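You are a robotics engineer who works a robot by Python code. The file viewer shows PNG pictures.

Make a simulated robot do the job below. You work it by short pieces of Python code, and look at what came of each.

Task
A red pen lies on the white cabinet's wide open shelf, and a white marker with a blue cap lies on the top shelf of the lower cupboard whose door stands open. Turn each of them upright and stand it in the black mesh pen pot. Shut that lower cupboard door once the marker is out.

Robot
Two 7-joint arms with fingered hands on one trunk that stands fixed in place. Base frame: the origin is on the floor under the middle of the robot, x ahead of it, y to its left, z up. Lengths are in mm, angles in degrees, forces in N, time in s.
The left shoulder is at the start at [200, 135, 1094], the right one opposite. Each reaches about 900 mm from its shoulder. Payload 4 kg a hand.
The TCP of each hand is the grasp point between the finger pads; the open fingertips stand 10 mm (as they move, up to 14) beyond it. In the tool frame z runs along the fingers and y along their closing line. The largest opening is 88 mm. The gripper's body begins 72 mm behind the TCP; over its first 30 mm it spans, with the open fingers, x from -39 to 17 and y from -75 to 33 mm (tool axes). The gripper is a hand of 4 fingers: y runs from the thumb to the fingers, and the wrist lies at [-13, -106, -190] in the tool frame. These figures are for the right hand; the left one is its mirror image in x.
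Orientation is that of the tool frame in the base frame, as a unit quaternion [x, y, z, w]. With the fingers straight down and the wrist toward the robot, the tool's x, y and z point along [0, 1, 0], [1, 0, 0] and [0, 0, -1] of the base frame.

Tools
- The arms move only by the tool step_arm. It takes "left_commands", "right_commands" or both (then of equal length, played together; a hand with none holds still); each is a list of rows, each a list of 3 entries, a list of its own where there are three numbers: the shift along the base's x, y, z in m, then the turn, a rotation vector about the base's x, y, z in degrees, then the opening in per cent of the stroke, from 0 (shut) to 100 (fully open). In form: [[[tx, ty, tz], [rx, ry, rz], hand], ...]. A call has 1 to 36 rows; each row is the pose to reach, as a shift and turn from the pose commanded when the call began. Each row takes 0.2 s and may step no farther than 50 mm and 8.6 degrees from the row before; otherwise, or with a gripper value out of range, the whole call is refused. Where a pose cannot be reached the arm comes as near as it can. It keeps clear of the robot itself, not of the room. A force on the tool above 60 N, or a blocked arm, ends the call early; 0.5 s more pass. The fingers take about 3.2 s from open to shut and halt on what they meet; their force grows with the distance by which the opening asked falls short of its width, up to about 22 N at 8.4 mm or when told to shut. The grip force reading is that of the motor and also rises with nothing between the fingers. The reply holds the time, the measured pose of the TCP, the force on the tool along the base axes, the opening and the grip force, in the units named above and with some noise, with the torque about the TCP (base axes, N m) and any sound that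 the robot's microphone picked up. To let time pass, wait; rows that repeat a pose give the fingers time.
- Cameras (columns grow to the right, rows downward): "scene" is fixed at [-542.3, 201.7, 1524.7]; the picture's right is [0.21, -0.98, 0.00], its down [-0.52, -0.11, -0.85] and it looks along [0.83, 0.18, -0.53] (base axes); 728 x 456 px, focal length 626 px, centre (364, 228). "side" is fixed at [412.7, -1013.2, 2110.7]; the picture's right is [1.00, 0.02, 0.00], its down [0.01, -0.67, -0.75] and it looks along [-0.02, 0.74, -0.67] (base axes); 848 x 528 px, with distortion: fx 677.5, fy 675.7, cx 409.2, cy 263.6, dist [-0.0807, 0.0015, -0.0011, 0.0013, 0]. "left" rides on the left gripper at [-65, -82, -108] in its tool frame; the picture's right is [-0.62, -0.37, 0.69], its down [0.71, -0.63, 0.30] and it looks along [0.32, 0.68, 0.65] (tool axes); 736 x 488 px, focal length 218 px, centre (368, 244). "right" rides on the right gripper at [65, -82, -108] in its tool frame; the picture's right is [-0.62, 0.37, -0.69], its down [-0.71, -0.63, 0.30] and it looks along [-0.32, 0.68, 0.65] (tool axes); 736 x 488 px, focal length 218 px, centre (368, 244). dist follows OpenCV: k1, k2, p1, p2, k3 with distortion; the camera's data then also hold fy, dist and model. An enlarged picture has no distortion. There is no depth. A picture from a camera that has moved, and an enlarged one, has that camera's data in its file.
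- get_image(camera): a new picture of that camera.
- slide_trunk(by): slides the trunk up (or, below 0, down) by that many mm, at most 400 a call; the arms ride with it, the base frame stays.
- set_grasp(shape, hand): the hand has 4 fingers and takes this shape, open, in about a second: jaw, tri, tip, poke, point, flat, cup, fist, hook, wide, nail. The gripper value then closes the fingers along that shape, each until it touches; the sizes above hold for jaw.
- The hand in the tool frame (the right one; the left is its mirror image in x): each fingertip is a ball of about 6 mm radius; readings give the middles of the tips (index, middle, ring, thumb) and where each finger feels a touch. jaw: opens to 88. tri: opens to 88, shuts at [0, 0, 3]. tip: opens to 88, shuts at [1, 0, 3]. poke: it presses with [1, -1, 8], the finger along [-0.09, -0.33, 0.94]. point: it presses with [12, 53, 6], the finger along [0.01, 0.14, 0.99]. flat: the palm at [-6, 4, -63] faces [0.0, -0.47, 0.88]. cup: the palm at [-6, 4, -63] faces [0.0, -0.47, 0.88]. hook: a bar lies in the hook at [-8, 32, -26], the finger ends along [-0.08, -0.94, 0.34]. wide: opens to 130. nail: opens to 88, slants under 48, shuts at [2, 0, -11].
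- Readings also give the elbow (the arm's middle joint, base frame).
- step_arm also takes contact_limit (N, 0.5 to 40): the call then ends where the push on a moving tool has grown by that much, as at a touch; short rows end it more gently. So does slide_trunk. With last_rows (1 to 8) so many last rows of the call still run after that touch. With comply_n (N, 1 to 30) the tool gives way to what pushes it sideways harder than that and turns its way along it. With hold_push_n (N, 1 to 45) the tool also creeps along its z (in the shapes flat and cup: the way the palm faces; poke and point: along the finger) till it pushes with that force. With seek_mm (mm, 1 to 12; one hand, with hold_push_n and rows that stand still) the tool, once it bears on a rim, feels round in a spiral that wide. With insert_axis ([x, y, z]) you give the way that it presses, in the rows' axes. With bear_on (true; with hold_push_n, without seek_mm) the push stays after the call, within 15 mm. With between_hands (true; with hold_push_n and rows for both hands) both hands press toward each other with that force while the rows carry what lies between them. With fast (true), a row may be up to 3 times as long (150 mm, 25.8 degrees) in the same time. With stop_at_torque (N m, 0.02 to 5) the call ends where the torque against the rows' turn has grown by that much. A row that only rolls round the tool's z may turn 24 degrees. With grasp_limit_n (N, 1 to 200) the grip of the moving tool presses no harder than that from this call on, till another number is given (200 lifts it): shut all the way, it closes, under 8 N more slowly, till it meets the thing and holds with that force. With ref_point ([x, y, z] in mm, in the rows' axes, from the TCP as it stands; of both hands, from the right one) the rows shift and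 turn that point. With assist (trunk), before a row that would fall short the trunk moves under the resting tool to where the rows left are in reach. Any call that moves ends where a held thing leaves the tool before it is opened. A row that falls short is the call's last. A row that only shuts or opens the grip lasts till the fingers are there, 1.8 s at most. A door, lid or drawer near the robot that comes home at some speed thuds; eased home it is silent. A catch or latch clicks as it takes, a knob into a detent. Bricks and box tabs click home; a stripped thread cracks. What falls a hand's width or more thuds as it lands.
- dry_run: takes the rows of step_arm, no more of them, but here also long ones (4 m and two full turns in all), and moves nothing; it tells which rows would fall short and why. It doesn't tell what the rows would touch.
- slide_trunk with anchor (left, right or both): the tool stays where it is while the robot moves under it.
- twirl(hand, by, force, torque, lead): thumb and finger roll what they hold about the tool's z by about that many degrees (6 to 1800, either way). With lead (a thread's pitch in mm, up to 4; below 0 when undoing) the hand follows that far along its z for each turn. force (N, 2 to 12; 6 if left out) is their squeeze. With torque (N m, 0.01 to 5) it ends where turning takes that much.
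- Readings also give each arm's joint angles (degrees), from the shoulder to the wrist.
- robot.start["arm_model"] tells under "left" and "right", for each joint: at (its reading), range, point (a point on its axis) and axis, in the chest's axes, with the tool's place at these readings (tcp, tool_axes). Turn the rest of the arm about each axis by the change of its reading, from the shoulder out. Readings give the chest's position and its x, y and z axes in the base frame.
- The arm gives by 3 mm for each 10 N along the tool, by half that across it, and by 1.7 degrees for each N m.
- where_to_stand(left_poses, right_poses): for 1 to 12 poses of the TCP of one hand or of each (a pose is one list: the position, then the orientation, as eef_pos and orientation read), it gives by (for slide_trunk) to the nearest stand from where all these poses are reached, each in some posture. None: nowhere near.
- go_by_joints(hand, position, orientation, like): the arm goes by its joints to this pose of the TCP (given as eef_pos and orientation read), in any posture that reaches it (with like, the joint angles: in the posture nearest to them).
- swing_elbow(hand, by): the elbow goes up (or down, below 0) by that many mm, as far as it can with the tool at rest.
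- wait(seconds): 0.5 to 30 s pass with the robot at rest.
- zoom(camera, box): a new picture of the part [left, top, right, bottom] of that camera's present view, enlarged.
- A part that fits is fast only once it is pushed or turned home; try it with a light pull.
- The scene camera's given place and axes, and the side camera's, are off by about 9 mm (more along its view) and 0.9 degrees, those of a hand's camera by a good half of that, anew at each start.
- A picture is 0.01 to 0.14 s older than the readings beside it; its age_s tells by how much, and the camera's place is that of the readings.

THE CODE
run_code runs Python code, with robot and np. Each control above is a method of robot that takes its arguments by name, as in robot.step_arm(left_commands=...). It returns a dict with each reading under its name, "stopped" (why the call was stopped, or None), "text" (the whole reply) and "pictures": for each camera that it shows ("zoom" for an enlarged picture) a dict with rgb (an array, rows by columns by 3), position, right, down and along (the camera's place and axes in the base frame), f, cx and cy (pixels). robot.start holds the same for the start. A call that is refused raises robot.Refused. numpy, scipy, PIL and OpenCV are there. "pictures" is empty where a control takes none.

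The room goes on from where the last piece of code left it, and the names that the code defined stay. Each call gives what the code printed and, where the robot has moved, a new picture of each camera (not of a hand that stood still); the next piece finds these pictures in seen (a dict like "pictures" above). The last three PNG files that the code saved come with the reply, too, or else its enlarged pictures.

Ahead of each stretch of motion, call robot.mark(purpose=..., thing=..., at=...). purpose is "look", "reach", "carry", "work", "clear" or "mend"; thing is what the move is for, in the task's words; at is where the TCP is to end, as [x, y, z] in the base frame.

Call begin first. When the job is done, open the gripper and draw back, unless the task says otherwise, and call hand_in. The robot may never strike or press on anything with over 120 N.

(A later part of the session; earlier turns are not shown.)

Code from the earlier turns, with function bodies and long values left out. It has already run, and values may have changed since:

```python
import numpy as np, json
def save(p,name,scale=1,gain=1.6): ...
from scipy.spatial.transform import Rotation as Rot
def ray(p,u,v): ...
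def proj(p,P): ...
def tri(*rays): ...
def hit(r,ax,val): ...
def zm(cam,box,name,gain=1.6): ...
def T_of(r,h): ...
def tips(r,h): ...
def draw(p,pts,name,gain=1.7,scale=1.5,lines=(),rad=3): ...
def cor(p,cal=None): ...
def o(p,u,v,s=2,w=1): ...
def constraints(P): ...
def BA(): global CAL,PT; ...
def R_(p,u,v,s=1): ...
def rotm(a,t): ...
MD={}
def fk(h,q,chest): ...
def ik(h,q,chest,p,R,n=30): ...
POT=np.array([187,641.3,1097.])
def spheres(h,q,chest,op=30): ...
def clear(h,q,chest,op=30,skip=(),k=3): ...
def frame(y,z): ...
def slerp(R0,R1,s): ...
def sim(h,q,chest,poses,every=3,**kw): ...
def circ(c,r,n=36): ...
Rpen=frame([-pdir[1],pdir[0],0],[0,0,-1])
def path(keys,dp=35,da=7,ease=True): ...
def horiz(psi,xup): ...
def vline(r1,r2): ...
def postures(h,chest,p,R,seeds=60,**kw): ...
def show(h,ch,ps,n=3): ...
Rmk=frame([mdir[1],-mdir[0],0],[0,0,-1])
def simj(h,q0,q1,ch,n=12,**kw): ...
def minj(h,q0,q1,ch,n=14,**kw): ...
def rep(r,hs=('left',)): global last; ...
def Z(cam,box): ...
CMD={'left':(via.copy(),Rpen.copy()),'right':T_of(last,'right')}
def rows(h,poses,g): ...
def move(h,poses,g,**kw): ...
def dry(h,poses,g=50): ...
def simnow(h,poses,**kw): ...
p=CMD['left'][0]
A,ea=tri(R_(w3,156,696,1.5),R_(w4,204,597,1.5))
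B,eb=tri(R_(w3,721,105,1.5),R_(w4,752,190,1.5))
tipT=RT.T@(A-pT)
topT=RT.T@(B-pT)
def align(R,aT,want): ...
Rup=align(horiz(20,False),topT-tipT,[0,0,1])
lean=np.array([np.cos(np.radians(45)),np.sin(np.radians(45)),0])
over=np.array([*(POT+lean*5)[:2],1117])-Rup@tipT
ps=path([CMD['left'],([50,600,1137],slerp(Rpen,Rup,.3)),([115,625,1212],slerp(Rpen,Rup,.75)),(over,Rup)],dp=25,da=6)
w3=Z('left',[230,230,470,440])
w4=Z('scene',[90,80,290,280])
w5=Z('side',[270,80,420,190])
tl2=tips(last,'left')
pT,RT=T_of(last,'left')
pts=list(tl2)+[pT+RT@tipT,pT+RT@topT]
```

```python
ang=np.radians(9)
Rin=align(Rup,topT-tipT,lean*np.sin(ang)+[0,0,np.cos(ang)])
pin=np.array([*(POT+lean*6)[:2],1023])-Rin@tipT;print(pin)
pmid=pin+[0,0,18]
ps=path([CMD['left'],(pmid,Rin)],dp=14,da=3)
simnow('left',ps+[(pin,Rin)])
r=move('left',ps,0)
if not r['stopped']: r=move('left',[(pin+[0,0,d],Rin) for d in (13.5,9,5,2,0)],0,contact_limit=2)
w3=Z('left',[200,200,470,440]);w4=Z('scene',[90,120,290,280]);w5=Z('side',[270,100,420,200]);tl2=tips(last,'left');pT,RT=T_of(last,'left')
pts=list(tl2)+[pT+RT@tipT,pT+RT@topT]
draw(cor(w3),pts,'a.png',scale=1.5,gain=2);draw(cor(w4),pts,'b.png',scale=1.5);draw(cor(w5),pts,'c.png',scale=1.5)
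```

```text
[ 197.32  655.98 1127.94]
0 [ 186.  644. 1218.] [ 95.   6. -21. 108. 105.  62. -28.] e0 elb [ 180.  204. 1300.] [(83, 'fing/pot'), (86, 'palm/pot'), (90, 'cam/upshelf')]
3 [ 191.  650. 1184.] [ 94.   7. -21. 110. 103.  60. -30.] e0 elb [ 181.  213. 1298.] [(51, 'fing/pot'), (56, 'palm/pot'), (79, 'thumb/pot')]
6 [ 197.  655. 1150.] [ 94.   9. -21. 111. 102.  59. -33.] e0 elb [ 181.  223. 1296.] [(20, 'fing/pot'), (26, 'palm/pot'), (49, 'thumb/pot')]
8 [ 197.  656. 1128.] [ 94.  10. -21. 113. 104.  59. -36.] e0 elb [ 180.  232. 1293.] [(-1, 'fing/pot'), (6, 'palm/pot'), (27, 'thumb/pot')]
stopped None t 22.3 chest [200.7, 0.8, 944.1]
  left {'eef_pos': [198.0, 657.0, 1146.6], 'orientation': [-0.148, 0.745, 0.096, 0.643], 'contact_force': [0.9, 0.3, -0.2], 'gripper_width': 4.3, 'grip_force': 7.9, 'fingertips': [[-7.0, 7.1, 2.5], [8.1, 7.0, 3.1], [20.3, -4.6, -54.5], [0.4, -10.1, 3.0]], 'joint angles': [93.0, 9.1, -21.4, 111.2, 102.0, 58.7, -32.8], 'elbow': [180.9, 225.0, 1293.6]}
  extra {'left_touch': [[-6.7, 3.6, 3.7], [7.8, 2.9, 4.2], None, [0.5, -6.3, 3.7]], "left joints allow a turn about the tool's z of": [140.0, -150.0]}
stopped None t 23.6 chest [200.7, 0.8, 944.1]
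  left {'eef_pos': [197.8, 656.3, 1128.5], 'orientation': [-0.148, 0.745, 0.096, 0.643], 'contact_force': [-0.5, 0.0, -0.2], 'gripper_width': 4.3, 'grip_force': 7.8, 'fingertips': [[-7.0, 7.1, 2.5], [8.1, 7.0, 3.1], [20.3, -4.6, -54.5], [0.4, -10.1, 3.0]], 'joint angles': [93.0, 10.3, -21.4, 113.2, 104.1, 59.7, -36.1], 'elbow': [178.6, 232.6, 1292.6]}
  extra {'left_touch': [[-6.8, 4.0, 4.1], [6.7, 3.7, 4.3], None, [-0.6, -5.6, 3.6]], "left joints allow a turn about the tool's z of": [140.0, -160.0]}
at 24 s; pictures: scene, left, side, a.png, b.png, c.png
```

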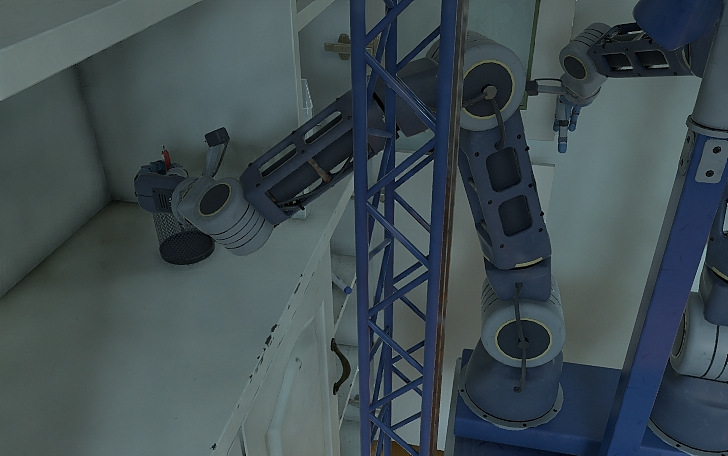

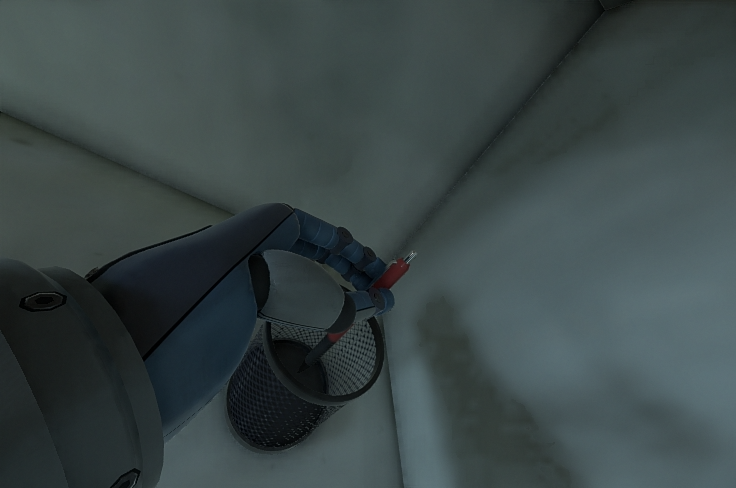

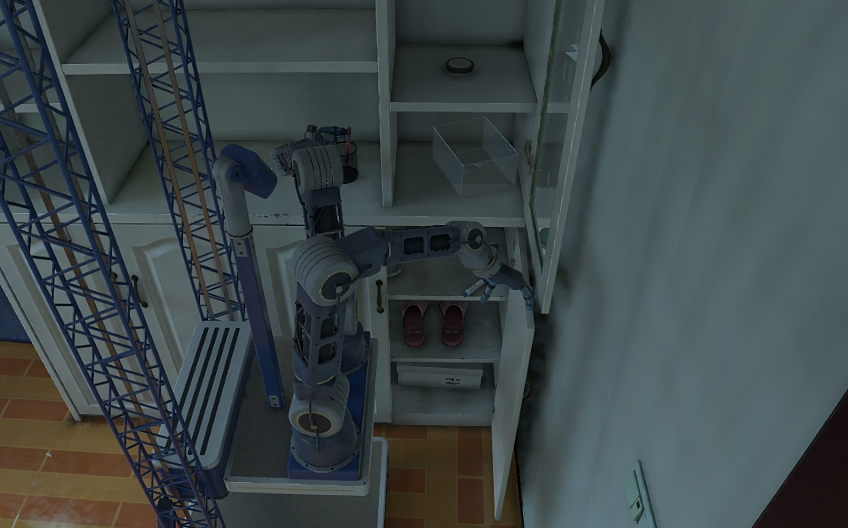

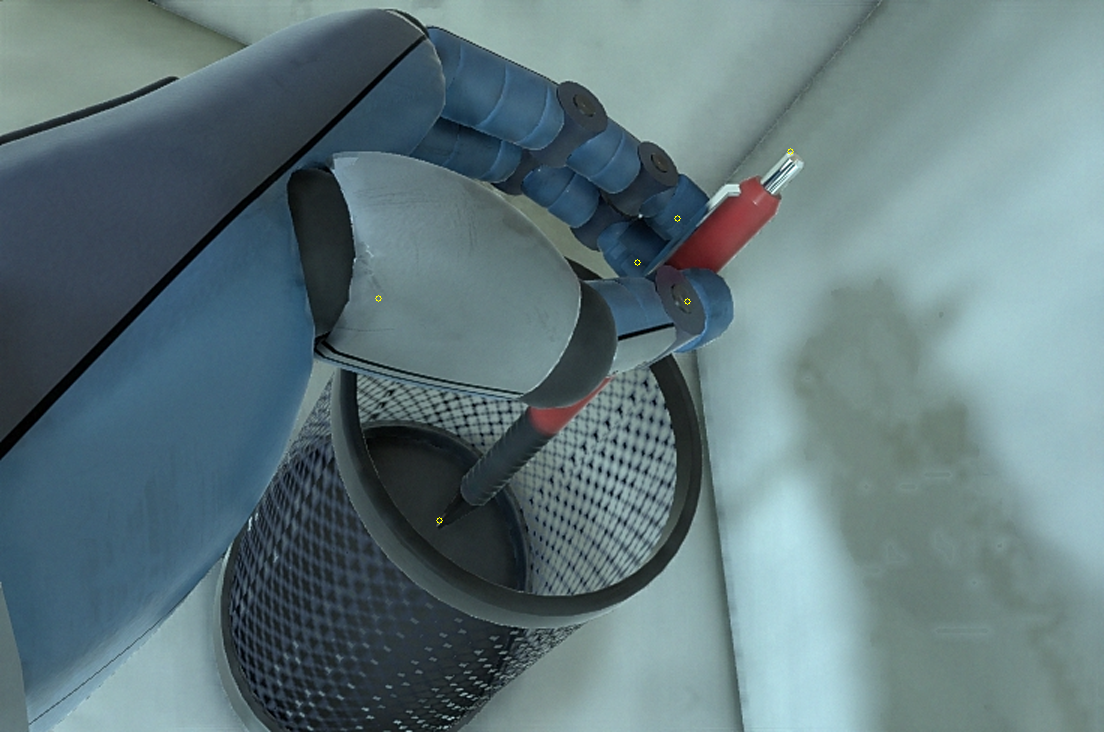

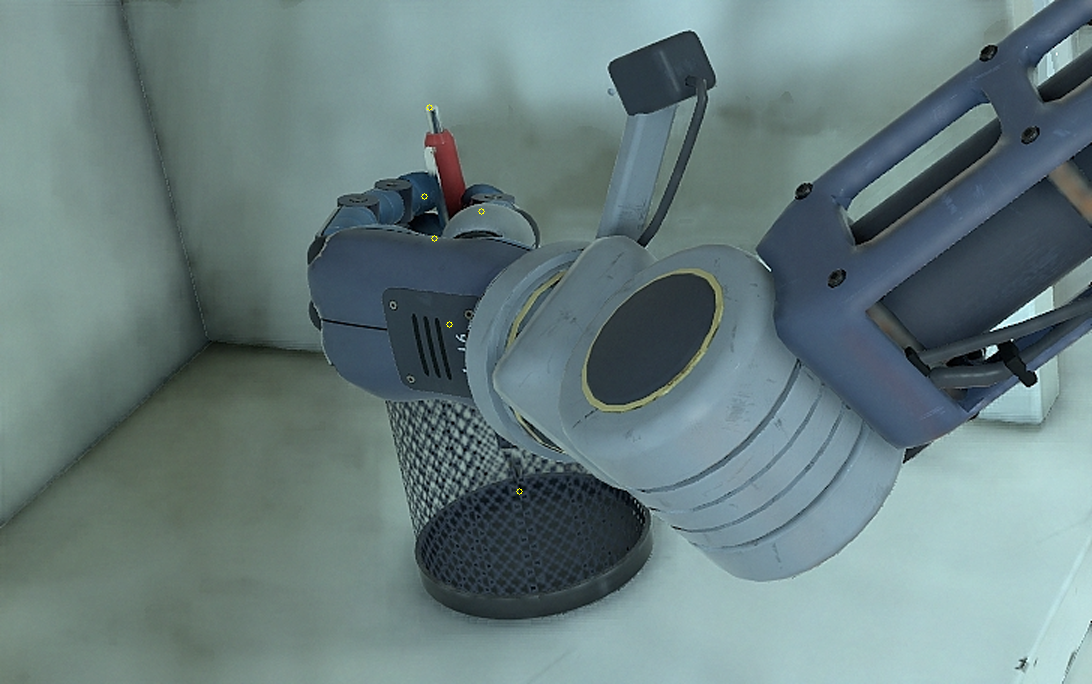

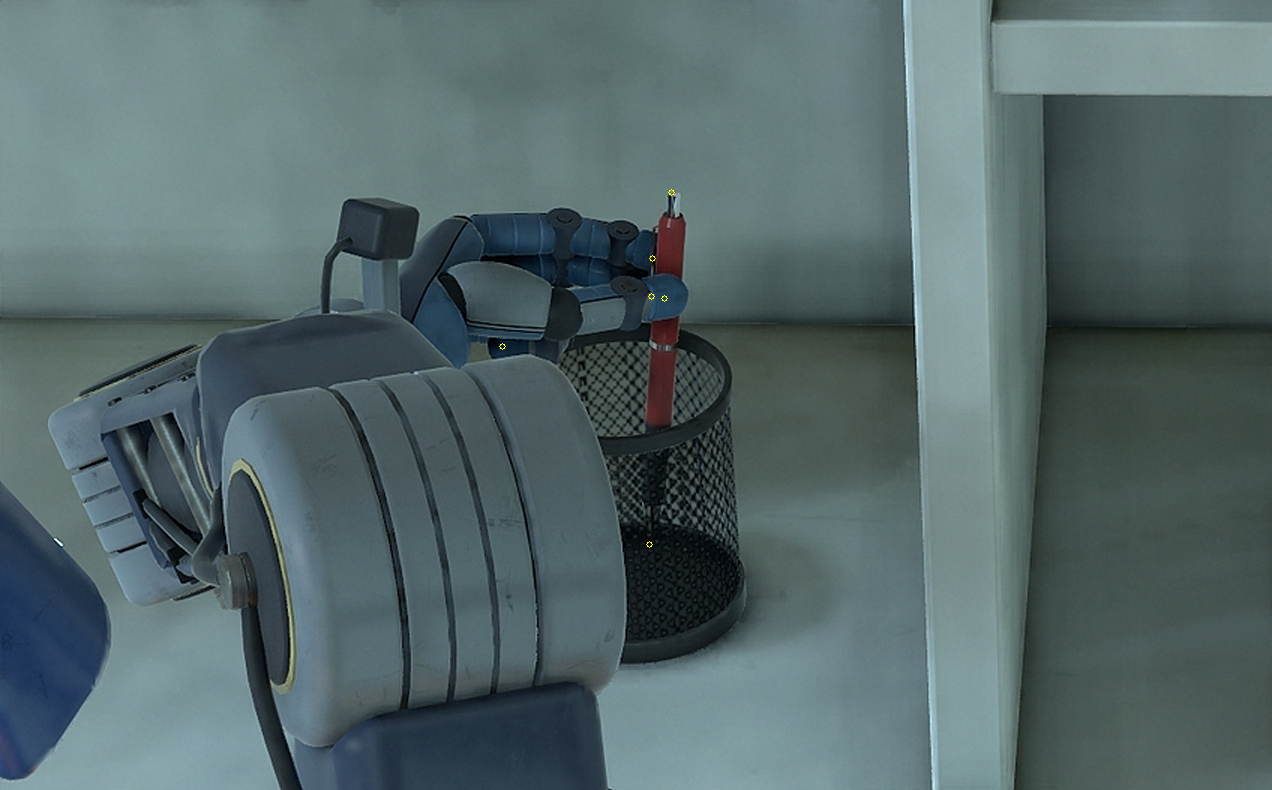

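```python
robot.mark(purpose='clear',thing='red pen',at=pin.tolist())
r=move('left',[CMD['left']]*2,[18,42])
w3=Z('left',[200,200,470,440]);w5=Z('side',[270,100,420,200])
draw(cor(w3),[],'a.png',scale=1.5,gain=2);draw(cor(w5),[],'c.png',scale=1.5)
```

```text
stopped None t 25.4 chest [200.7, 0.8, 944.1]
  left {'eef_pos': [197.8, 656.3, 1128.8], 'orientation': [-0.148, 0.745, 0.096, 0.643], 'contact_force': [0.4, -0.2, -0.2], 'gripper_width': 35.3, 'grip_force': 0.0, 'fingertips': [[-6.6, 24.2, 2.7], [6.8, 23.9, 4.0], [21.2, -6.3, -46.9], [-0.1, -24.4, 2.9]], 'joint angles': [93.0, 10.2, -21.4, 113.2, 104.1, 59.6, -36.1], 'elbow': [178.6, 232.6, 1292.6]}
  extra {'left_mean force': [-0.04, 0.06, -0.03], 'right_mean force': [0.04, 0.03, 0.16], "left joints allow a turn about the tool's z of": [140.0, -160.0]}
at 25 s; pictures: scene, left, side, a.png, c.png
```

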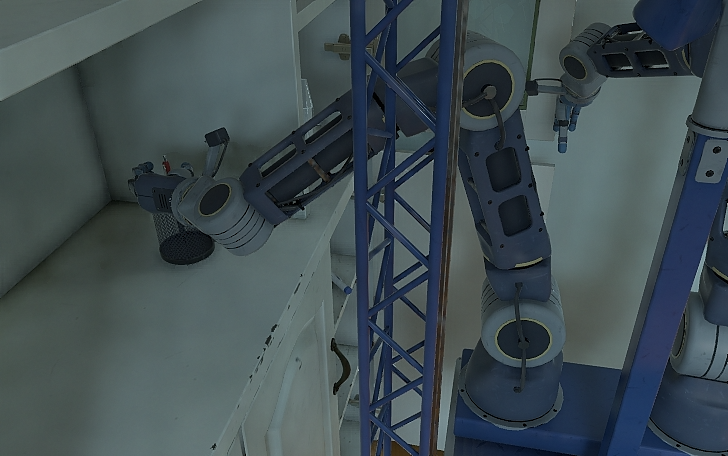

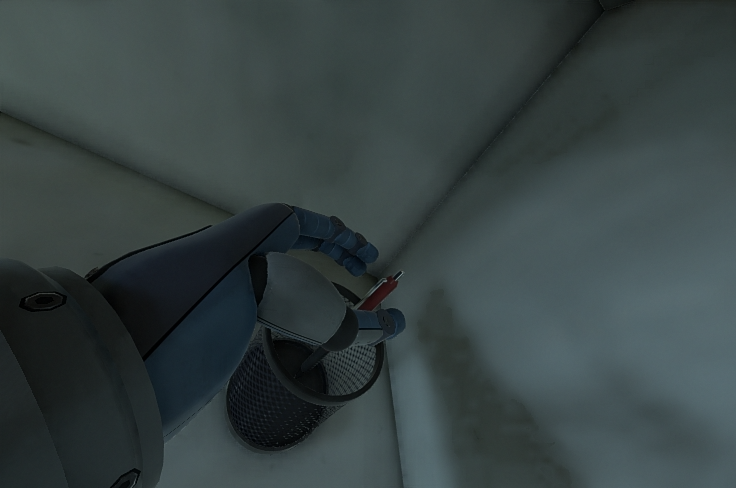

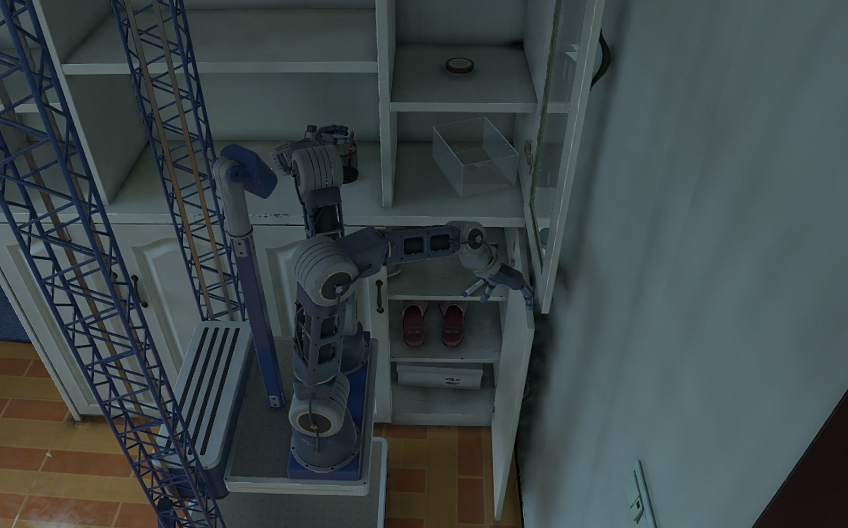

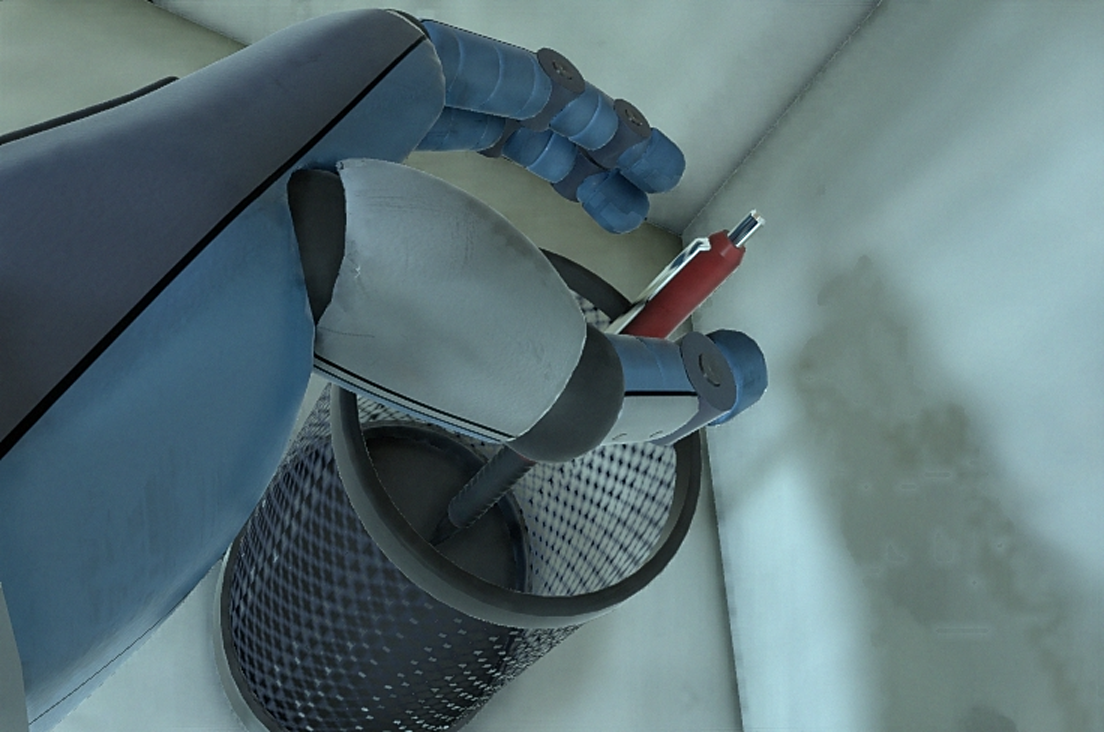

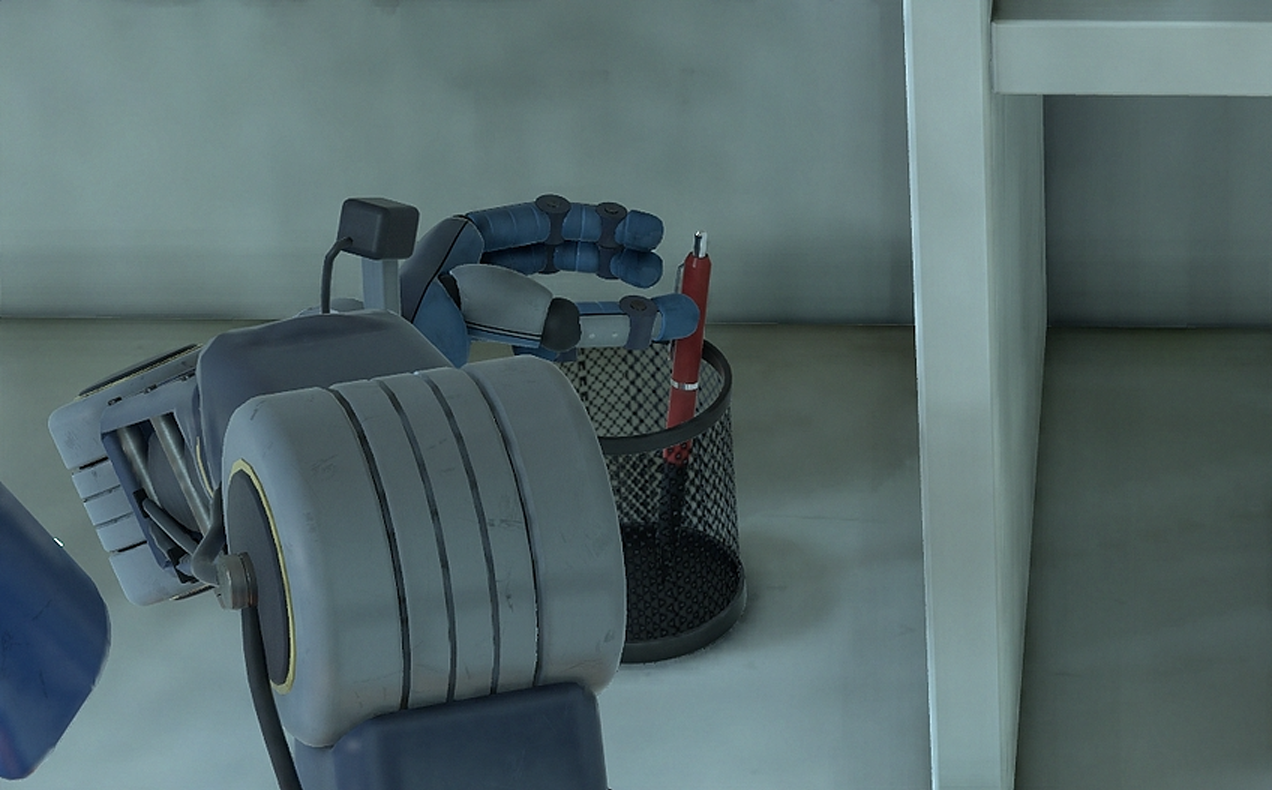

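```python
PENTOP=tri(R_(w3,760,215,1.5),R_(w5,701,234,1.5));print('pen top',PENTOP)
mend=np.array([547.6,480.6,675.0]);mcap=np.array([642.3,579.1,675.0]);mdir=(mcap-mend)/np.linalg.norm(mcap-mend)
gmk=mend+mdir*104
ch0=np.array(last['chest position']);DZ=-290;ch1=ch0+[0,0,DZ]
front=np.array([540,300,730-DZ])
pA=path([CMD['left'],([160,628,1160],Rin),([165,500,1150],slerp(Rin,Rmk,.25)),([290,350,1105],slerp(Rin,Rmk,.62)),(front,Rmk)],dp=32,da=7)
print(len(pA));q=simnow('left',pA,every=2)
print('in');pB=path([(front+[0,0,DZ],Rmk),([595,500,722],Rmk),(gmk+[0,0,30],Rmk),(gmk,Rmk)],dp=25);q=sim('left',q,ch1,pB,every=2,skip=('shelf',))
qg=q.copy()
for psi in (70,95):
    Rp=horiz(psi,True);print('to pot',psi)
    pC=path([(gmk,Rmk),(gmk+[-3,-5,35],Rmk),([540,330,745],Rmk),([470,330,1000],slerp(Rmk,Rp,.5)),([300,400,1190],slerp(Rmk,Rp,.85)),([200,520,1230],Rp),([180,625,1225],Rp),([180,625,1122],Rp)])
    sim('left',qg,ch1,pC,skip=('shelf',))
```

```text
pen top (array([ 216.48,  667.28, 1143.31]), [0.0, 0.0])
28
0 [ 189.  651. 1136.] [ 94.  10. -22. 113. 102.  60. -35.] e0 elb [ 180.  228. 1294.] [(5, 'fing/pot'), (17, 'palm/pot'), (36, 'thumb/pot')]
2 [ 160.  619. 1160.] [ 97.   6. -25. 113.  96.  65. -31.] e0 elb [ 176.  204. 1299.] [(38, 'fing/pot'), (59, 'palm/pot'), (76, 'thumb/pot')]
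4 [ 161.  568. 1157.] [100.   5. -26. 116.  93.  79. -42.] e0 elb [ 172.  196. 1301.] [(50, 'fing/pot'), (68, 'fore/mast'), (75, 'palm/pot')]
6 [ 163.  530. 1154.] [102.   6. -28. 115.  88.  91. -52.] e0 elb [ 167.  203. 1299.] [(55, 'fore/mast'), (66, 'fing/pot'), (78, 'wrist/mast')]
8 [ 165.  498. 1150.] [104.   8. -28. 114.  83. 102. -62.] e0 elb [ 163.  211. 1297.] [(48, 'fore/mast'), (77, 'wrist/mast'), (83, 'fing/pot')]
10 [ 175.  464. 1144.] [104.   7. -27. 113.  77. 109. -72.] e0 elb [ 163.  208. 1298.] [(49, 'fore/mast'), (78, 'wrist/mast'), (103, 'fing/pot')]
12 [ 198.  426. 1136.] [103.   4. -26. 116.  70. 111. -83.] e0 elb [ 171.  190. 1302.] [(58, 'fore/mast'), (77, 'wrist/mast'), (103, 'flange/mast')]
14 [ 234.  387. 1124.] [ 99.  -1. -22. 120.  63. 110. -92.] e0 elb [ 181.  159. 1306.] [(78, 'fore/mast'), (85, 'fing/divider'), (87, 'wrist/mast')]
16 [ 276.  357. 1110.] [ 95.  -6. -17. 124.  59. 106. -99.] e0 elb [ 189.  130. 1307.] [(83, 'fing/divider'), (85, 'palm/divider'), (115, 'fore/mast')]
18 [ 318.  339. 1095.] [  89.   -9.  -11.  125.   56.  101. -104.] e0 elb [ 192.  113. 1306.] [(87, 'palm/divider'), (98, 'flange/divider'), (99, 'fing/divider')]
20 [ 366.  323. 1079.] [  83.  -11.   -3.  125.   54.   94. -107.] e0 elb [ 194.  105. 1305.] [(69, 'flange/divider'), (71, 'wrist/divider'), (93, 'palm/divider')]
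22 [ 421.  311. 1060.] [  77.   -9.    6.  123.   52.   85. -107.] e0 elb [ 198.  112. 1306.] [(35, 'wrist/divider'), (56, 'flange/divider'), (70, 'fore/divider')]
24 [ 480.  303. 1040.] [  71.   -4.   15.  118.   48.   76. -105.] e0 elb [ 211.  139. 1307.] [(57, 'wrist/divider'), (69, 'wrist/clearbox'), (77, 'wrist/rshelf')]
26 [ 530.  300. 1023.] [  65.    2.   22.  111.   40.   69. -101.] e0 elb [ 232.  174. 1303.] [(71, 'wrist/clearbox'), (85, 'flange/clearbox'), (86, 'wrist/rshelf')]
27 [ 540.  300. 1020.] [  64.    4.   23.  110.   38.   68. -100.] e0 elb [ 238.  182. 1302.] [(73, 'wrist/clearbox'), (86, 'flange/clearbox'), (89, 'wrist/rshelf')]
in
0 [542. 310. 730.] [  64.    5.   23.  108.   38.   69. -100.] e0 elb [ 241.  189. 1010.] [(22, 'wrist/counter'), (39, 'fore/counter'), (60, 'flange/counter')]
2 [550. 352. 730.] [  65.   11.   21.  101.   35.   71. -100.] e0 elb [ 255.  223. 1002.] [(0, 'wrist/counter'), (7, 'fore/counter'), (39, 'flange/counter')]
4 [563. 400. 728.] [  65.   18.   20.   92.   32.   74. -100.] e0 elb [272. 262. 986.] [(-7, 'fore/counter'), (1, 'wrist/counter'), (33, 'wrist/clearbox')]
6 [577. 448. 726.] [ 65.  26.  19.  81.  30.  77. -99.] e0 elb [290. 300. 964.] [(-11, 'fore/counter'), (3, 'wrist/counter'), (31, 'fore/clearbox')]
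8 [593. 495. 722.] [ 64.  34.  18.  68.  27.  82. -97.] e0 elb [311. 338. 933.] [(-5, 'fore/counter'), (6, 'wrist/counter'), (13, 'fore/doors')]
10 [612. 540. 715.] [ 62.  44.  17.  50.  25.  89. -94.] e0 elb [339. 375. 888.] [(0, 'elbow/doors'), (9, 'fore/doors'), (9, 'palm/hinge')]
12 [620. 556. 684.] [ 62.  49.  17.  48.  24.  88. -96.] e0 elb [348. 389. 866.] [(-7, 'elbow/doors'), (13, 'fore/doors'), (28, 'fing/sidewall')]
13 [620. 556. 675.] [ 62.  49.  17.  50.  24.  86. -96.] e0 elb [348. 390. 866.] [(-8, 'elbow/doors'), (13, 'fore/doors'), (28, 'fing/sidewall')]
to pot 70
0 [619. 555. 689.] [ 62.  48.  17.  48.  24.  88. -95.] e0 elb [348. 388. 868.] [(-7, 'elbow/doors'), (13, 'fore/doors'), (28, 'palm/hinge')]
3 [597. 483. 726.] [ 63.  34.  18.  68.  27.  83. -95.] e0 elb [314. 335. 935.] [(-5, 'fore/counter'), (4, 'wrist/counter'), (16, 'palm/hinge')]
6 [568. 383. 733.] [ 64.  18.  21.  91.  32.  76. -97.] e0 elb [275. 261. 986.] [(-6, 'fore/counter'), (-1, 'wrist/counter'), (33, 'wrist/clearbox')]
9 [524. 330. 782.] [  68.   -1.   21.  105.   38.   72. -102.] e0 elb [ 222.  156. 1016.] [(7, 'wrist/counter'), (29, 'flange/counter'), (35, 'fore/counter')]
12 [502. 330. 883.] [  70.  -14.   18.  100.   39.   74. -104.] e0 elb [ 193.   84. 1013.] [(78, 'flange/counter'), (79, 'wrist/counter'), (98, 'palm/counter')]
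15 [476. 330. 984.] [  71.  -22.   13.   92.   40.   73. -106.] e0 elb [ 176.   39. 1003.] [(115, 'fing/counter'), (120, 'thumb/counter'), (131, 'palm/counter')]
18 [ 424.  340. 1073.] [  72.  -26.    5.   84.   43.   73. -112.] e0 elb [164.  18. 995.] [(143, 'fing/counter'), (151, 'thumb/counter'), (160, 'fing/clearbox')]
21 [ 357.  368. 1147.] [  70.  -23.   -8.   72.   47.   78. -119.] e0 elb [ 158.   38. 1001.] [(131, 'fing/divider'), (139, 'thumb/divider'), (146, 'fing/clearbox')]
24 [ 281.  414. 1200.] [  65.  -17.  -27.   63.   57.   81. -129.] e0 elb [ 153.   75. 1009.] [(88, 'fing/divider'), (112, 'wrist/mast'), (116, 'palm/divider')]
27 [ 215.  489. 1227.] [  61.   -0.  -63.   51.   90.   93. -140.] e0 elb [ 178.  165. 1015.] [(60, 'wrist/mast'), (70, 'fing/divider'), (70, 'fore/mast')]
30 [ 186.  588. 1229.] [ 110.   28.  -58.   12.  137.   93. -126.] e1 elb [106. 299. 964.] [(56, 'fore/counter'), (68, 'elbow/counter'), (69, 'fore/doors')]
31 [ 180.  622. 1226.] [ 107.   30.  -63.   16.  140.   93. -129.] e18 elb [112. 312. 959.] [(38, 'fore/counter'), (52, 'fore/doors'), (56, 'elbow/counter')]
33 [ 180.  625. 1158.] [  79.   24.  -74.   49.  125.  102. -148.] e0 elb [194. 296. 979.] [(42, 'fore/counter'), (45, 'fing/pot'), (49, 'thumb/pot')]
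35 [ 180.  625. 1122.] [  69.   22.  -79.   62.  119.  104. -158.] e0 elb [218. 281. 986.] [(10, 'fing/pot'), (24, 'thumb/pot'), (28, 'palm/pot')]
to pot 95
0 [619. 555. 689.] [ 62.  48.  17.  48.  24.  88. -95.] e0 elb [348. 388. 868.] [(-7, 'elbow/doors'), (13, 'fore/doors'), (28, 'palm/hinge')]
3 [597. 482. 726.] [ 63.  34.  19.  68.  28.  84. -96.] e0 elb [313. 336. 934.] [(-5, 'fore/counter'), (4, 'wrist/counter'), (16, 'palm/hinge')]
6 [568. 382. 733.] [ 65.  18.  21.  92.  33.  76. -98.] e0 elb [274. 262. 986.] [(-5, 'fore/counter'), (0, 'wrist/counter'), (34, 'wrist/clearbox')]
9 [524. 330. 781.] [ 67.  -1.  21. 105.  36.  71. -99.] e0 elb [ 222.  155. 1016.] [(11, 'wrist/counter'), (32, 'flange/counter'), (39, 'fore/counter')]
12 [502. 330. 883.] [ 69. -14.  20.  99.  33.  71. -94.] e0 elb [ 192.   80. 1012.] [(89, 'flange/counter'), (98, 'wrist/counter'), (104, 'palm/counter')]
15 [477. 330. 984.] [ 72. -23.  20.  90.  27.  69. -90.] e0 elb [ 179.   31. 1001.] [(113, 'fing/counter'), (130, 'thumb/counter'), (133, 'palm/counter')]
18 [ 425.  340. 1073.] [ 75. -28.  14.  83.  24.  67. -93.] e0 elb [173.   3. 991.] [(140, 'fing/counter'), (158, 'fing/clearbox'), (162, 'thumb/counter')]
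21 [ 357.  368. 1147.] [ 74. -26.   4.  73.  24.  67. -99.] e0 elb [167.  14. 994.] [(132, 'fing/divider'), (139, 'fing/clearbox'), (153, 'thumb/divider')]
24 [ 281.  414. 1200.] [  70.  -24.   -9.   68.   28.   62. -110.] e0 elb [156.  32. 999.] [(83, 'fing/divider'), (113, 'palm/divider'), (115, 'fing/rshelf')]
27 [ 215.  489. 1227.] [  62.  -17.  -27.   64.   38.   55. -124.] e0 elb [ 149.   77. 1008.] [(52, 'fing/divider'), (74, 'palm/divider'), (92, 'fing/rshelf')]
30 [ 186.  588. 1229.] [  57.    2.  -59.   51.   70.   63. -137.] e0 elb [ 190.  179. 1014.] [(72, 'fing/divider'), (77, 'palm/divider'), (111, 'fing/rshelf')]
33 [ 180.  625. 1159.] [  47.   -3.  -60.   69.   70.   53. -152.] e0 elb [ 178.  159. 1015.] [(44, 'fing/pot'), (50, 'thumb/pot'), (54, 'palm/pot')]
35 [ 180.  625. 1122.] [  45.   -8.  -55.   79.   67.   46. -158.] e0 elb [ 156.  135. 1014.] [(9, 'fing/pot'), (25, 'thumb/pot'), (26, 'palm/pot')]
at 25 s; pictures: none, as the robot has not moved
```

```python
def simq(h,q,ch,poses,**kw):
    worst=(999,'');mg=999;em=0;rg=MD[h]['rg']
    for p,R in poses:
        q,e=ik(h,q,ch,p,R);em=max(em,e);worst=min(worst,clear(h,q,ch,**kw)[0]);mg=min(mg,np.minimum(q-rg[:,0],rg[:,1]-q).min())
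    return q,worst,round(mg),round(em)
gmk=mend+mdir*102
fr=np.array([530,280,700.])
pOut=path([(gmk,Rmk),(gmk+[0,0,18],Rmk),([560,440,698],Rmk),(fr,Rmk)],dp=25)
for DZ in (-230,-260,-290,-320):
    ch1=ch0+[0,0,DZ]
    for j3 in (-15,-30,-45,-60):
        q,e=ik('left',[50+j3/3,50,j3,52,40-j3*.7,95,-110],ch1,gmk,Rmk,60)
        qq,w,mg,em=simq('left',q,ch1,pOut,skip=('shelf','sidewall','hinge'))
        print(DZ,q.round(),'->',qq.round(),w,mg,em,fk('left',qq,ch1)[2][3].round())
```

```text
-230 [  47.   50.  -18.   58.   50.   86. -113.] -> [  26.    7.  -15.  123.   48.   57. -115.] (-15, 'fore/counter') 24 0 [ 266.  180. 1068.]
-230 [  41.   52.  -32.   59.   59.   91. -116.] -> [  10.    8.  -34.  123.   50.   59. -117.] (-8, 'fore/counter') 23 0 [ 276.  169. 1067.]
-230 [  36.   55.  -45.   58.   69.   96. -119.] -> [ -10.   11.  -56.  123.   54.   63. -121.] (0, 'fore/counter') 18 0 [ 295.  150. 1064.]
-230 [  32.   59.  -57.   58.   78.  102. -120.] -> [ -27.   25.  -82.  123.   64.   78. -130.] (11, 'fore/counter') 12 0 [ 358.   96. 1038.]
-260 [  47.   49.  -18.   55.   49.   90. -110.] -> [  26.    4.  -16.  121.   45.   61. -110.] (-4, 'fore/counter') 24 0 [ 252.  172. 1041.]
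-260 [  41.   51.  -32.   55.   59.   94. -113.] -> [   9.    5.  -33.  121.   46.   62. -111.] (2, 'fore/counter') 20 0 [ 258.  165. 1041.]
-260 [  36.   54.  -45.   55.   68.   99. -115.] -> [ -11.    7.  -56.  121.   49.   65. -114.] (9, 'fore/counter') 15 0 [ 270.  153. 1040.]
-260 [  33.   58.  -57.   55.   78.  104. -117.] -> [ -31.   22.  -86.  121.   60.   79. -124.] (19, 'fore/counter') 10 0 [ 337.   95. 1017.]
-290 [  47.   48.  -18.   51.   49.   93. -107.] -> [  26.    2.  -16.  117.   42.   64. -105.] (7, 'fore/counter') 20 0 [ 240.  166. 1013.]
-290 [  42.   50.  -32.   51.   59.   97. -109.] -> [   9.    3.  -33.  117.   43.   65. -106.] (12, 'fore/counter') 16 0 [ 243.  162. 1013.]
-290 [  38.   53.  -45.   51.   68.  102. -112.] -> [ -12.    4.  -55.  117.   45.   66. -107.] (17, 'fore/counter') 12 0 [ 249.  156. 1013.]
-290 [  34.   56.  -57.   51.   78.  107. -113.] -> [ -36.   19.  -90.  117.   57.   80. -119.] (25, 'fore/counter') 7 0 [316.  96. 995.]
-320 [  48.   48.  -18.   45.   49.   97. -103.] -> [  26.    0.  -15.  113.   40.   68. -101.] (18, 'fore/counter') 16 0 [230. 161. 985.]
-320 [  43.   50.  -32.   45.   59.  101. -105.] -> [   9.    1.  -32.  113.   40.   68. -101.] (20, 'fore/counter') 13 0 [231. 160. 985.]
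-320 [  39.   52.  -44.   45.   69.  105. -107.] -> [ -13.    1.  -54.  113.   41.   69. -101.] (25, 'fore/counter') 9 0 [232. 159. 985.]
-320 [  36.   56.  -57.   45.   79.  109. -109.] -> [ -41.   16.  -95.  113.   54.   81. -114.] (29, 'wrist/counter') 4 0 [298.  98. 971.]
at 25 s; pictures: none, as the robot has not moved
```

```python
def Rm(tilt,roll=0):
    return Rmk@Rot.from_euler('y',tilt,degrees=True).as_matrix()@Rot.from_euler('x',roll,degrees=True).as_matrix()
print(Rm(10)[:,2],Rm(0,5)[:,2])
for s,tilt in [(35,0),(35,10),(80,0),(100,0),(100,10),(100,15)]:
    g=mend+mdir*s;R=Rm(tilt);best=[]
    pOut=path([(g,R),(g+[0,0,18],R),([555,430,696],R),(fr,R)],dp=25)
    for DZ in (-290,-320,-350,-380):
        ch1=ch0+[0,0,DZ]
        for j3 in (0,-15,-30,-45):
            q,e=ik('left',[50+j3/3,50,j3,52,40-j3*.7,95,-110],ch1,g,R,60)
            qq,w,mg,em=simq('left',q,ch1,pOut,skip=('shelf','sidewall','hinge'))
            if mg>=9 and em<1: best.append((w,mg,DZ,q.round().tolist(),qq.round().tolist()))
    print(s,tilt);[print('   ',b) for b in sorted(best,reverse=True)[:3]]
```

```text
[ 0.12  0.13 -0.98] [-0.06  0.06 -1.  ]
35 0
    ((31, 'wrist/counter'), 16, -380, [45.0, 33.0, -20.0, 61.0, 46.0, 97.0, -105.0], [26.0, -2.0, -15.0, 105.0, 38.0, 76.0, -93.0])
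    ((31, 'wrist/counter'), 12, -380, [38.0, 36.0, -35.0, 61.0, 54.0, 101.0, -109.0], [9.0, -2.0, -31.0, 105.0, 37.0, 76.0, -93.0])
    ((31, 'wrist/counter'), 11, -350, [30.0, 39.0, -49.0, 67.0, 62.0, 103.0, -116.0], [-13.0, -1.0, -53.0, 109.0, 38.0, 72.0, -96.0])
35 10
    ((32, 'wrist/counter'), 27, -380, [44.0, 27.0, -20.0, 72.0, 47.0, 87.0, -114.0], [26.0, -7.0, -12.0, 110.0, 37.0, 67.0, -98.0])
    ((32, 'wrist/counter'), 23, -380, [35.0, 29.0, -36.0, 72.0, 54.0, 91.0, -118.0], [9.0, -8.0, -28.0, 110.0, 35.0, 65.0, -96.0])
    ((32, 'wrist/counter'), 18, -380, [27.0, 33.0, -51.0, 72.0, 62.0, 96.0, -121.0], [-13.0, -10.0, -46.0, 110.0, 30.0, 63.0, -92.0])
80 0
    ((30, 'fore/counter'), 11, -350, [42.0, 45.0, -32.0, 49.0, 58.0, 102.0, -106.0], [9.0, -1.0, -32.0, 109.0, 39.0, 72.0, -97.0])
    ((28, 'fore/counter'), 15, -350, [47.0, 43.0, -19.0, 49.0, 49.0, 98.0, -103.0], [26.0, -1.0, -15.0, 109.0, 39.0, 72.0, -97.0])
    ((27, 'fore/counter'), 11, -320, [35.0, 48.0, -46.0, 55.0, 66.0, 103.0, -112.0], [-13.0, 1.0, -54.0, 113.0, 41.0, 69.0, -101.0])
100 0
    ((29, 'elbow/handle'), 9, -350, [45.0, 50.0, -31.0, 38.0, 60.0, 105.0, -101.0], [9.0, -1.0, -32.0, 109.0, 39.0, 72.0, -97.0])
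    ((27, 'fore/counter'), 9, -320, [39.0, 52.0, -45.0, 46.0, 69.0, 105.0, -108.0], [-13.0, 1.0, -54.0, 113.0, 41.0, 69.0, -101.0])
    ((22, 'fore/counter'), 13, -320, [43.0, 50.0, -32.0, 46.0, 59.0, 101.0, -106.0], [9.0, 1.0, -32.0, 113.0, 40.0, 68.0, -101.0])
100 10
    ((33, 'wrist/counter'), 17, -380, [42.0, 42.0, -33.0, 49.0, 59.0, 97.0, -109.0], [9.0, -8.0, -28.0, 110.0, 35.0, 65.0, -96.0])
    ((33, 'wrist/counter'), 12, -380, [37.0, 45.0, -46.0, 49.0, 69.0, 101.0, -112.0], [-12.0, -10.0, -45.0, 110.0, 30.0, 63.0, -92.0])
    ((32, 'fore/counter'), 16, -350, [35.0, 45.0, -47.0, 55.0, 68.0, 98.0, -116.0], [-13.0, -9.0, -47.0, 115.0, 33.0, 59.0, -96.0])
100 15
    ((35, 'wrist/counter'), 26, -380, [47.0, 37.0, -19.0, 56.0, 50.0, 87.0, -113.0], [27.0, -9.0, -11.0, 113.0, 38.0, 62.0, -101.0])
    ((35, 'wrist/counter'), 22, -380, [40.0, 39.0, -33.0, 56.0, 59.0, 91.0, -115.0], [10.0, -10.0, -26.0, 113.0, 34.0, 60.0, -98.0])
    ((35, 'wrist/counter'), 18, -380, [34.0, 42.0, -47.0, 56.0, 69.0, 96.0, -118.0], [-11.0, -13.0, -42.0, 113.0, 28.0, 57.0, -92.0])
at 25 s; pictures: none, as the robot has not moved
```

```python
DZ=-355;ch1=ch0+[0,0,DZ];Rg=Rm(6);gmk=mend+mdir*100
fr=np.array([530,280,698.]);frUp=fr-[0,0,DZ]
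qf,e=ik('left',[9,-6,-29,111,36,67,-97],ch0,frUp,Rg,60);print(qf,e)
pA=path([CMD['left'],([160,628,1160],Rin),([165,520,1155],slerp(Rin,Rg,.18)),([205,420,1135],slerp(Rin,Rg,.4))],dp=30,da=7)
q=simnow('left',pA,every=2)
simj('left',q,qf,ch0,n=9)
pIn=path([(fr,Rg),([560,440,697],Rg),(gmk+[0,0,22],Rg)],dp=25)
sim('left',qf,ch1,pIn,every=2,skip=('shelf',))
H=np.array([696,449.4,0])
def doorpose(th,s,psi,z,off=6.5,ty=33):
    t=np.radians(th);d=np.array([-np.cos(t),-np.sin(t),0]);n=np.array([np.sin(t),-np.cos(t),0])
    R=horiz(psi,True);tip=H+d*s+n*off+[0,0,z]
    return tip-R@np.array([0,ty,3.]),R
wait=doorpose(87.7,430,92,870,off=20);print('wait',wait[0])
pR=path([CMD['right'],([615,-5,985],slerp(CMD['right'][1],wait[1],.5)),wait],dp=30,da=7);print(len(pR))
qr=simnow('right',pR,every=2,op=60)
pD=[doorpose(87.7,352,92,870,off=16)]+[doorpose(th,352-25*(1-th/88)**2,92+28*(1-th/88),870) for th in np.linspace(87.7,0,20)]
sim('right',qr,ch0,pD,every=3,op=55,skip=('door',))
```

```text
[  9.08  -4.57 -29.44 111.99  37.29  65.97 -98.34] 0.0012289235362710404
0 [ 189.  652. 1135.] [ 94.  10. -22. 113. 103.  60. -35.] e0 elb [ 180.  229. 1294.] [(5, 'fing/pot'), (16, 'palm/pot'), (35, 'thumb/pot')]
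2 [ 160.  626. 1160.] [ 97.   7. -24. 112.  97.  64. -30.] e0 elb [ 176.  208. 1299.] [(37, 'fing/pot'), (57, 'palm/pot'), (74, 'thumb/pot')]
4 [ 162.  573. 1158.] [100.   4. -26. 116.  94.  76. -41.] e0 elb [ 173.  193. 1301.] [(49, 'fing/pot'), (71, 'fore/mast'), (74, 'palm/pot')]
6 [ 164.  531. 1156.] [102.   5. -28. 117.  89.  88. -51.] e0 elb [ 170.  193. 1301.] [(53, 'fore/mast'), (67, 'fing/pot'), (71, 'wrist/mast')]
8 [ 169.  494. 1152.] [103.   5. -28. 117.  84.  98. -61.] e0 elb [ 168.  194. 1301.] [(44, 'fore/mast'), (63, 'wrist/mast'), (87, 'fing/pot')]
10 [ 184.  456. 1145.] [104.   4. -28. 118.  78. 105. -72.] e0 elb [ 170.  185. 1302.] [(41, 'fore/mast'), (56, 'wrist/mast'), (87, 'flange/mast')]
12 [ 201.  425. 1137.] [103.   1. -27. 120.  73. 108. -81.] e0 elb [ 174.  173. 1304.] [(47, 'fore/mast'), (57, 'wrist/mast'), (88, 'flange/mast')]
13 [ 205.  420. 1135.] [102.   1. -26. 120.  72. 108. -83.] e0 elb [ 175.  171. 1304.] [(49, 'fore/mast'), (58, 'wrist/mast'), (89, 'flange/mast')]
0.00 [ 205.  420. 1135.] wr [  -9.  398. 1170.] elb [ 175.  171. 1304.] [(49, 'fore/mast'), (58, 'wrist/mast'), (89, 'flange/mast')]
0.12 [ 254.  421. 1118.] wr [  45.  433. 1179.] elb [ 182.  170. 1305.] [(39, 'fing/divider'), (74, 'palm/divider'), (101, 'fore/mast')]
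0.25 [ 301.  415. 1101.] wr [ 105.  457. 1188.] elb [ 189.  169. 1305.] [(9, 'fing/divider'), (23, 'palm/divider'), (72, 'thumb/divider')]
0.38 [ 344.  403. 1086.] wr [ 169.  468. 1197.] elb [ 194.  166. 1306.] [(16, 'palm/divider'), (31, 'fing/divider'), (41, 'flange/divider')]
0.50 [ 385.  386. 1073.] wr [ 233.  467. 1206.] elb [ 197.  163. 1306.] [(7, 'flange/divider'), (27, 'wrist/divider'), (27, 'palm/divider')]
0.62 [ 423.  366. 1063.] wr [ 295.  454. 1216.] elb [ 200.  160. 1306.] [(-12, 'wrist/divider'), (5, 'flange/divider'), (23, 'fore/divider')]
0.75 [ 460.  342. 1056.] wr [ 353.  428. 1225.] elb [ 201.  157. 1306.] [(13, 'wrist/divider'), (42, 'flange/divider'), (42, 'fore/divider')]
0.88 [ 496.  314. 1053.] wr [ 405.  393. 1234.] elb [ 201.  155. 1306.] [(66, 'wrist/rshelf'), (70, 'wrist/divider'), (77, 'wrist/clearbox')]
1.00 [ 530.  280. 1053.] wr [ 449.  348. 1243.] elb [ 200.  154. 1306.] [(102, 'wrist/rshelf'), (108, 'fing/updoor'), (118, 'wrist/clearbox')]
0 [530. 289. 698.] [  10.   -3.  -30.  111.   38.   67. -100.] e0 elb [206. 156. 951.] [(69, 'wrist/counter'), (86, 'fore/counter'), (89, 'fing/door')]
2 [535. 331. 698.] [  13.    2.  -34.  105.   41.   72. -106.] e0 elb [240. 166. 948.] [(43, 'wrist/counter'), (58, 'fore/counter'), (81, 'flange/counter')]
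4 [544. 378. 697.] [  18.   10.  -37.   98.   45.   79. -111.] e0 elb [281. 185. 939.] [(31, 'wrist/counter'), (35, 'fore/counter'), (68, 'flange/counter')]
6 [555. 424. 697.] [  23.   18.  -38.   89.   49.   85. -114.] e0 elb [320. 212. 923.] [(30, 'fore/counter'), (31, 'wrist/counter'), (63, 'wrist/clearbox')]
8 [570. 469. 697.] [  29.   26.  -38.   78.   52.   91. -115.] e0 elb [351. 246. 900.] [(31, 'wrist/counter'), (32, 'fore/counter'), (50, 'fing/door')]
10 [591. 511. 697.] [  35.   35.  -37.   63.   56.   96. -112.] e0 elb [376. 288. 867.] [(31, 'wrist/counter'), (38, 'fore/counter'), (40, 'palm/hinge')]
12 [612. 546. 697.] [  41.   44.  -35.   47.   61.  101. -107.] e0 elb [389. 331. 829.] [(25, 'palm/hinge'), (31, 'wrist/counter'), (38, 'fing/sidewall')]
13 [617. 553. 697.] [  43.   46.  -34.   42.   62.  102. -105.] e0 elb [391. 342. 818.] [(22, 'palm/hinge'), (31, 'wrist/counter'), (34, 'fing/sidewall')]
wait [665.85  14.79 870.  ]
15
0 [ 606.   67. 1048.] [  6.   0.  37. 109. -25.  40.  47.] e0 elb [ 231. -116. 1305.] [(38, 'fing/updoor'), (52, 'palm/updoor'), (88, 'fing/wall')]
2 [ 607.   36. 1034.] [  9.  -4.  27. 117.   4.  28.  21.] e0 elb [ 209. -119. 1306.] [(57, 'fing/updoor'), (73, 'palm/updoor'), (87, 'fing/wall')]
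4 [ 610.    9. 1014.] [  6.  -3.  13. 124.  48.  25. -22.] e0 elb [ 214. -128. 1306.] [(83, 'fing/updoor'), (84, 'fing/wall'), (95, 'fing/door')]
6 [614.  -4. 991.] [  8.   1.   6. 129.  81.  34. -53.] e0 elb [ 245. -136. 1304.] [(80, 'fing/wall'), (93, 'fing/door'), (94, 'palm/wall')]
8 [621.  -5. 963.] [ 11.  10.   4. 133.  99.  47. -70.] e0 elb [ 297. -150. 1293.] [(72, 'fing/wall'), (85, 'fing/door'), (87, 'palm/wall')]
10 [635.  -2. 930.] [ 13.  23.   5. 133. 109.  62. -79.] e0 elb [ 370. -171. 1262.] [(58, 'fing/wall'), (72, 'palm/wall'), (82, 'fing/door')]
12 [655.   7. 892.] [ 15.  38.   8. 129. 114.  74. -84.] e0 elb [ 444. -194. 1205.] [(39, 'fing/wall'), (53, 'palm/wall'), (73, 'fing/door')]
14 [666.  15. 870.] [ 15.  47.  10. 125. 116.  80. -85.] e0 elb [ 478. -204. 1166.] [(27, 'fing/wall'), (41, 'palm/wall'), (64, 'fing/door')]
0 [665.  93. 870.] [  8.  47.  15. 126. 127.  76. -90.] e0 elb [ 487. -163. 1163.] [(29, 'fing/wall'), (42, 'palm/wall'), (91, 'thumb/wall')]
3 [599.  98. 870.] [  8.  45.  15. 136. 126.  82. -97.] e0 elb [ 480. -162. 1172.] [(93, 'fing/wall'), (104, 'palm/wall'), (133, 'fing/updoor')]
6 [520. 122. 870.] [   6.   47.   18.  145.  125.   85. -106.] e10 elb [ 486. -152. 1166.] [(162, 'fing/wall'), (170, 'palm/wall'), (173, 'fing/updoor')]
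7 [495. 134. 870.] [   7.   49.   22.  145.  125.   84. -109.] e22 elb [ 495. -157. 1154.] [(175, 'elbow/wall'), (176, 'fing/wall'), (182, 'palm/wall')]
8 [472. 149. 870.] [  10.   53.   29.  145.  125.   80. -114.] e33 elb [ 506. -170. 1135.] [(164, 'elbow/wall'), (190, 'fing/wall'), (192, 'fore/wall')]
9 [450. 165. 870.] [  14.   59.   38.  145.  126.   74. -121.] e41 elb [ 520. -191. 1104.] [(149, 'elbow/wall'), (182, 'fore/wall'), (206, 'fing/wall')]
10 [430. 183. 870.] [  18.   68.   47.  145.  130.   67. -132.] e45 elb [ 535. -215. 1057.] [(135, 'elbow/wall'), (173, 'fore/wall'), (205, 'upper/wall')]
11 [411. 203. 870.] [  20.   79.   56.  145.  136.   60. -145.] e46 elb [ 545. -230.  996.] [(124, 'elbow/wall'), (167, 'fore/wall'), (196, 'upper/wall')]
12 [395. 225. 870.] [  20.   89.   63.  145.  144.   56. -159.] e43 elb [ 549. -229.  933.] [(120, 'elbow/wall'), (168, 'fore/wall'), (193, 'upper/wall')]
13 [380. 247. 870.] [  18.   97.   68.  145.  151.   55. -170.] e36 elb [ 550. -211.  890.] [(120, 'elbow/wall'), (171, 'fore/wall'), (192, 'upper/wall')]
14 [368. 271. 870.] [  12.   95.   69.  145.  154.   61. -170.] e25 elb [ 557. -173.  901.] [(112, 'elbow/wall'), (168, 'fore/wall'), (179, 'fing/handle')]
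15 [358. 295. 870.] [   6.   93.   70.  145.  157.   65. -170.] e10 elb [ 561. -140.  913.] [(109, 'elbow/wall'), (161, 'fing/handle'), (164, 'fing/doors')]
18 [341. 372. 870.] [  -5.   92.   74.  135.  161.   62. -169.] e0 elb [555. -69. 920.] [(92, 'fing/doors'), (108, 'fing/handle'), (114, 'elbow/wall')]
20 [342. 424. 870.] [ -10.   92.   75.  125.  162.   54. -166.] e0 elb [547. -34. 925.] [(54, 'fing/doors'), (75, 'thumb/doors'), (78, 'palm/doors')]
at 25 s; pictures: none, as the robot has not moved
```

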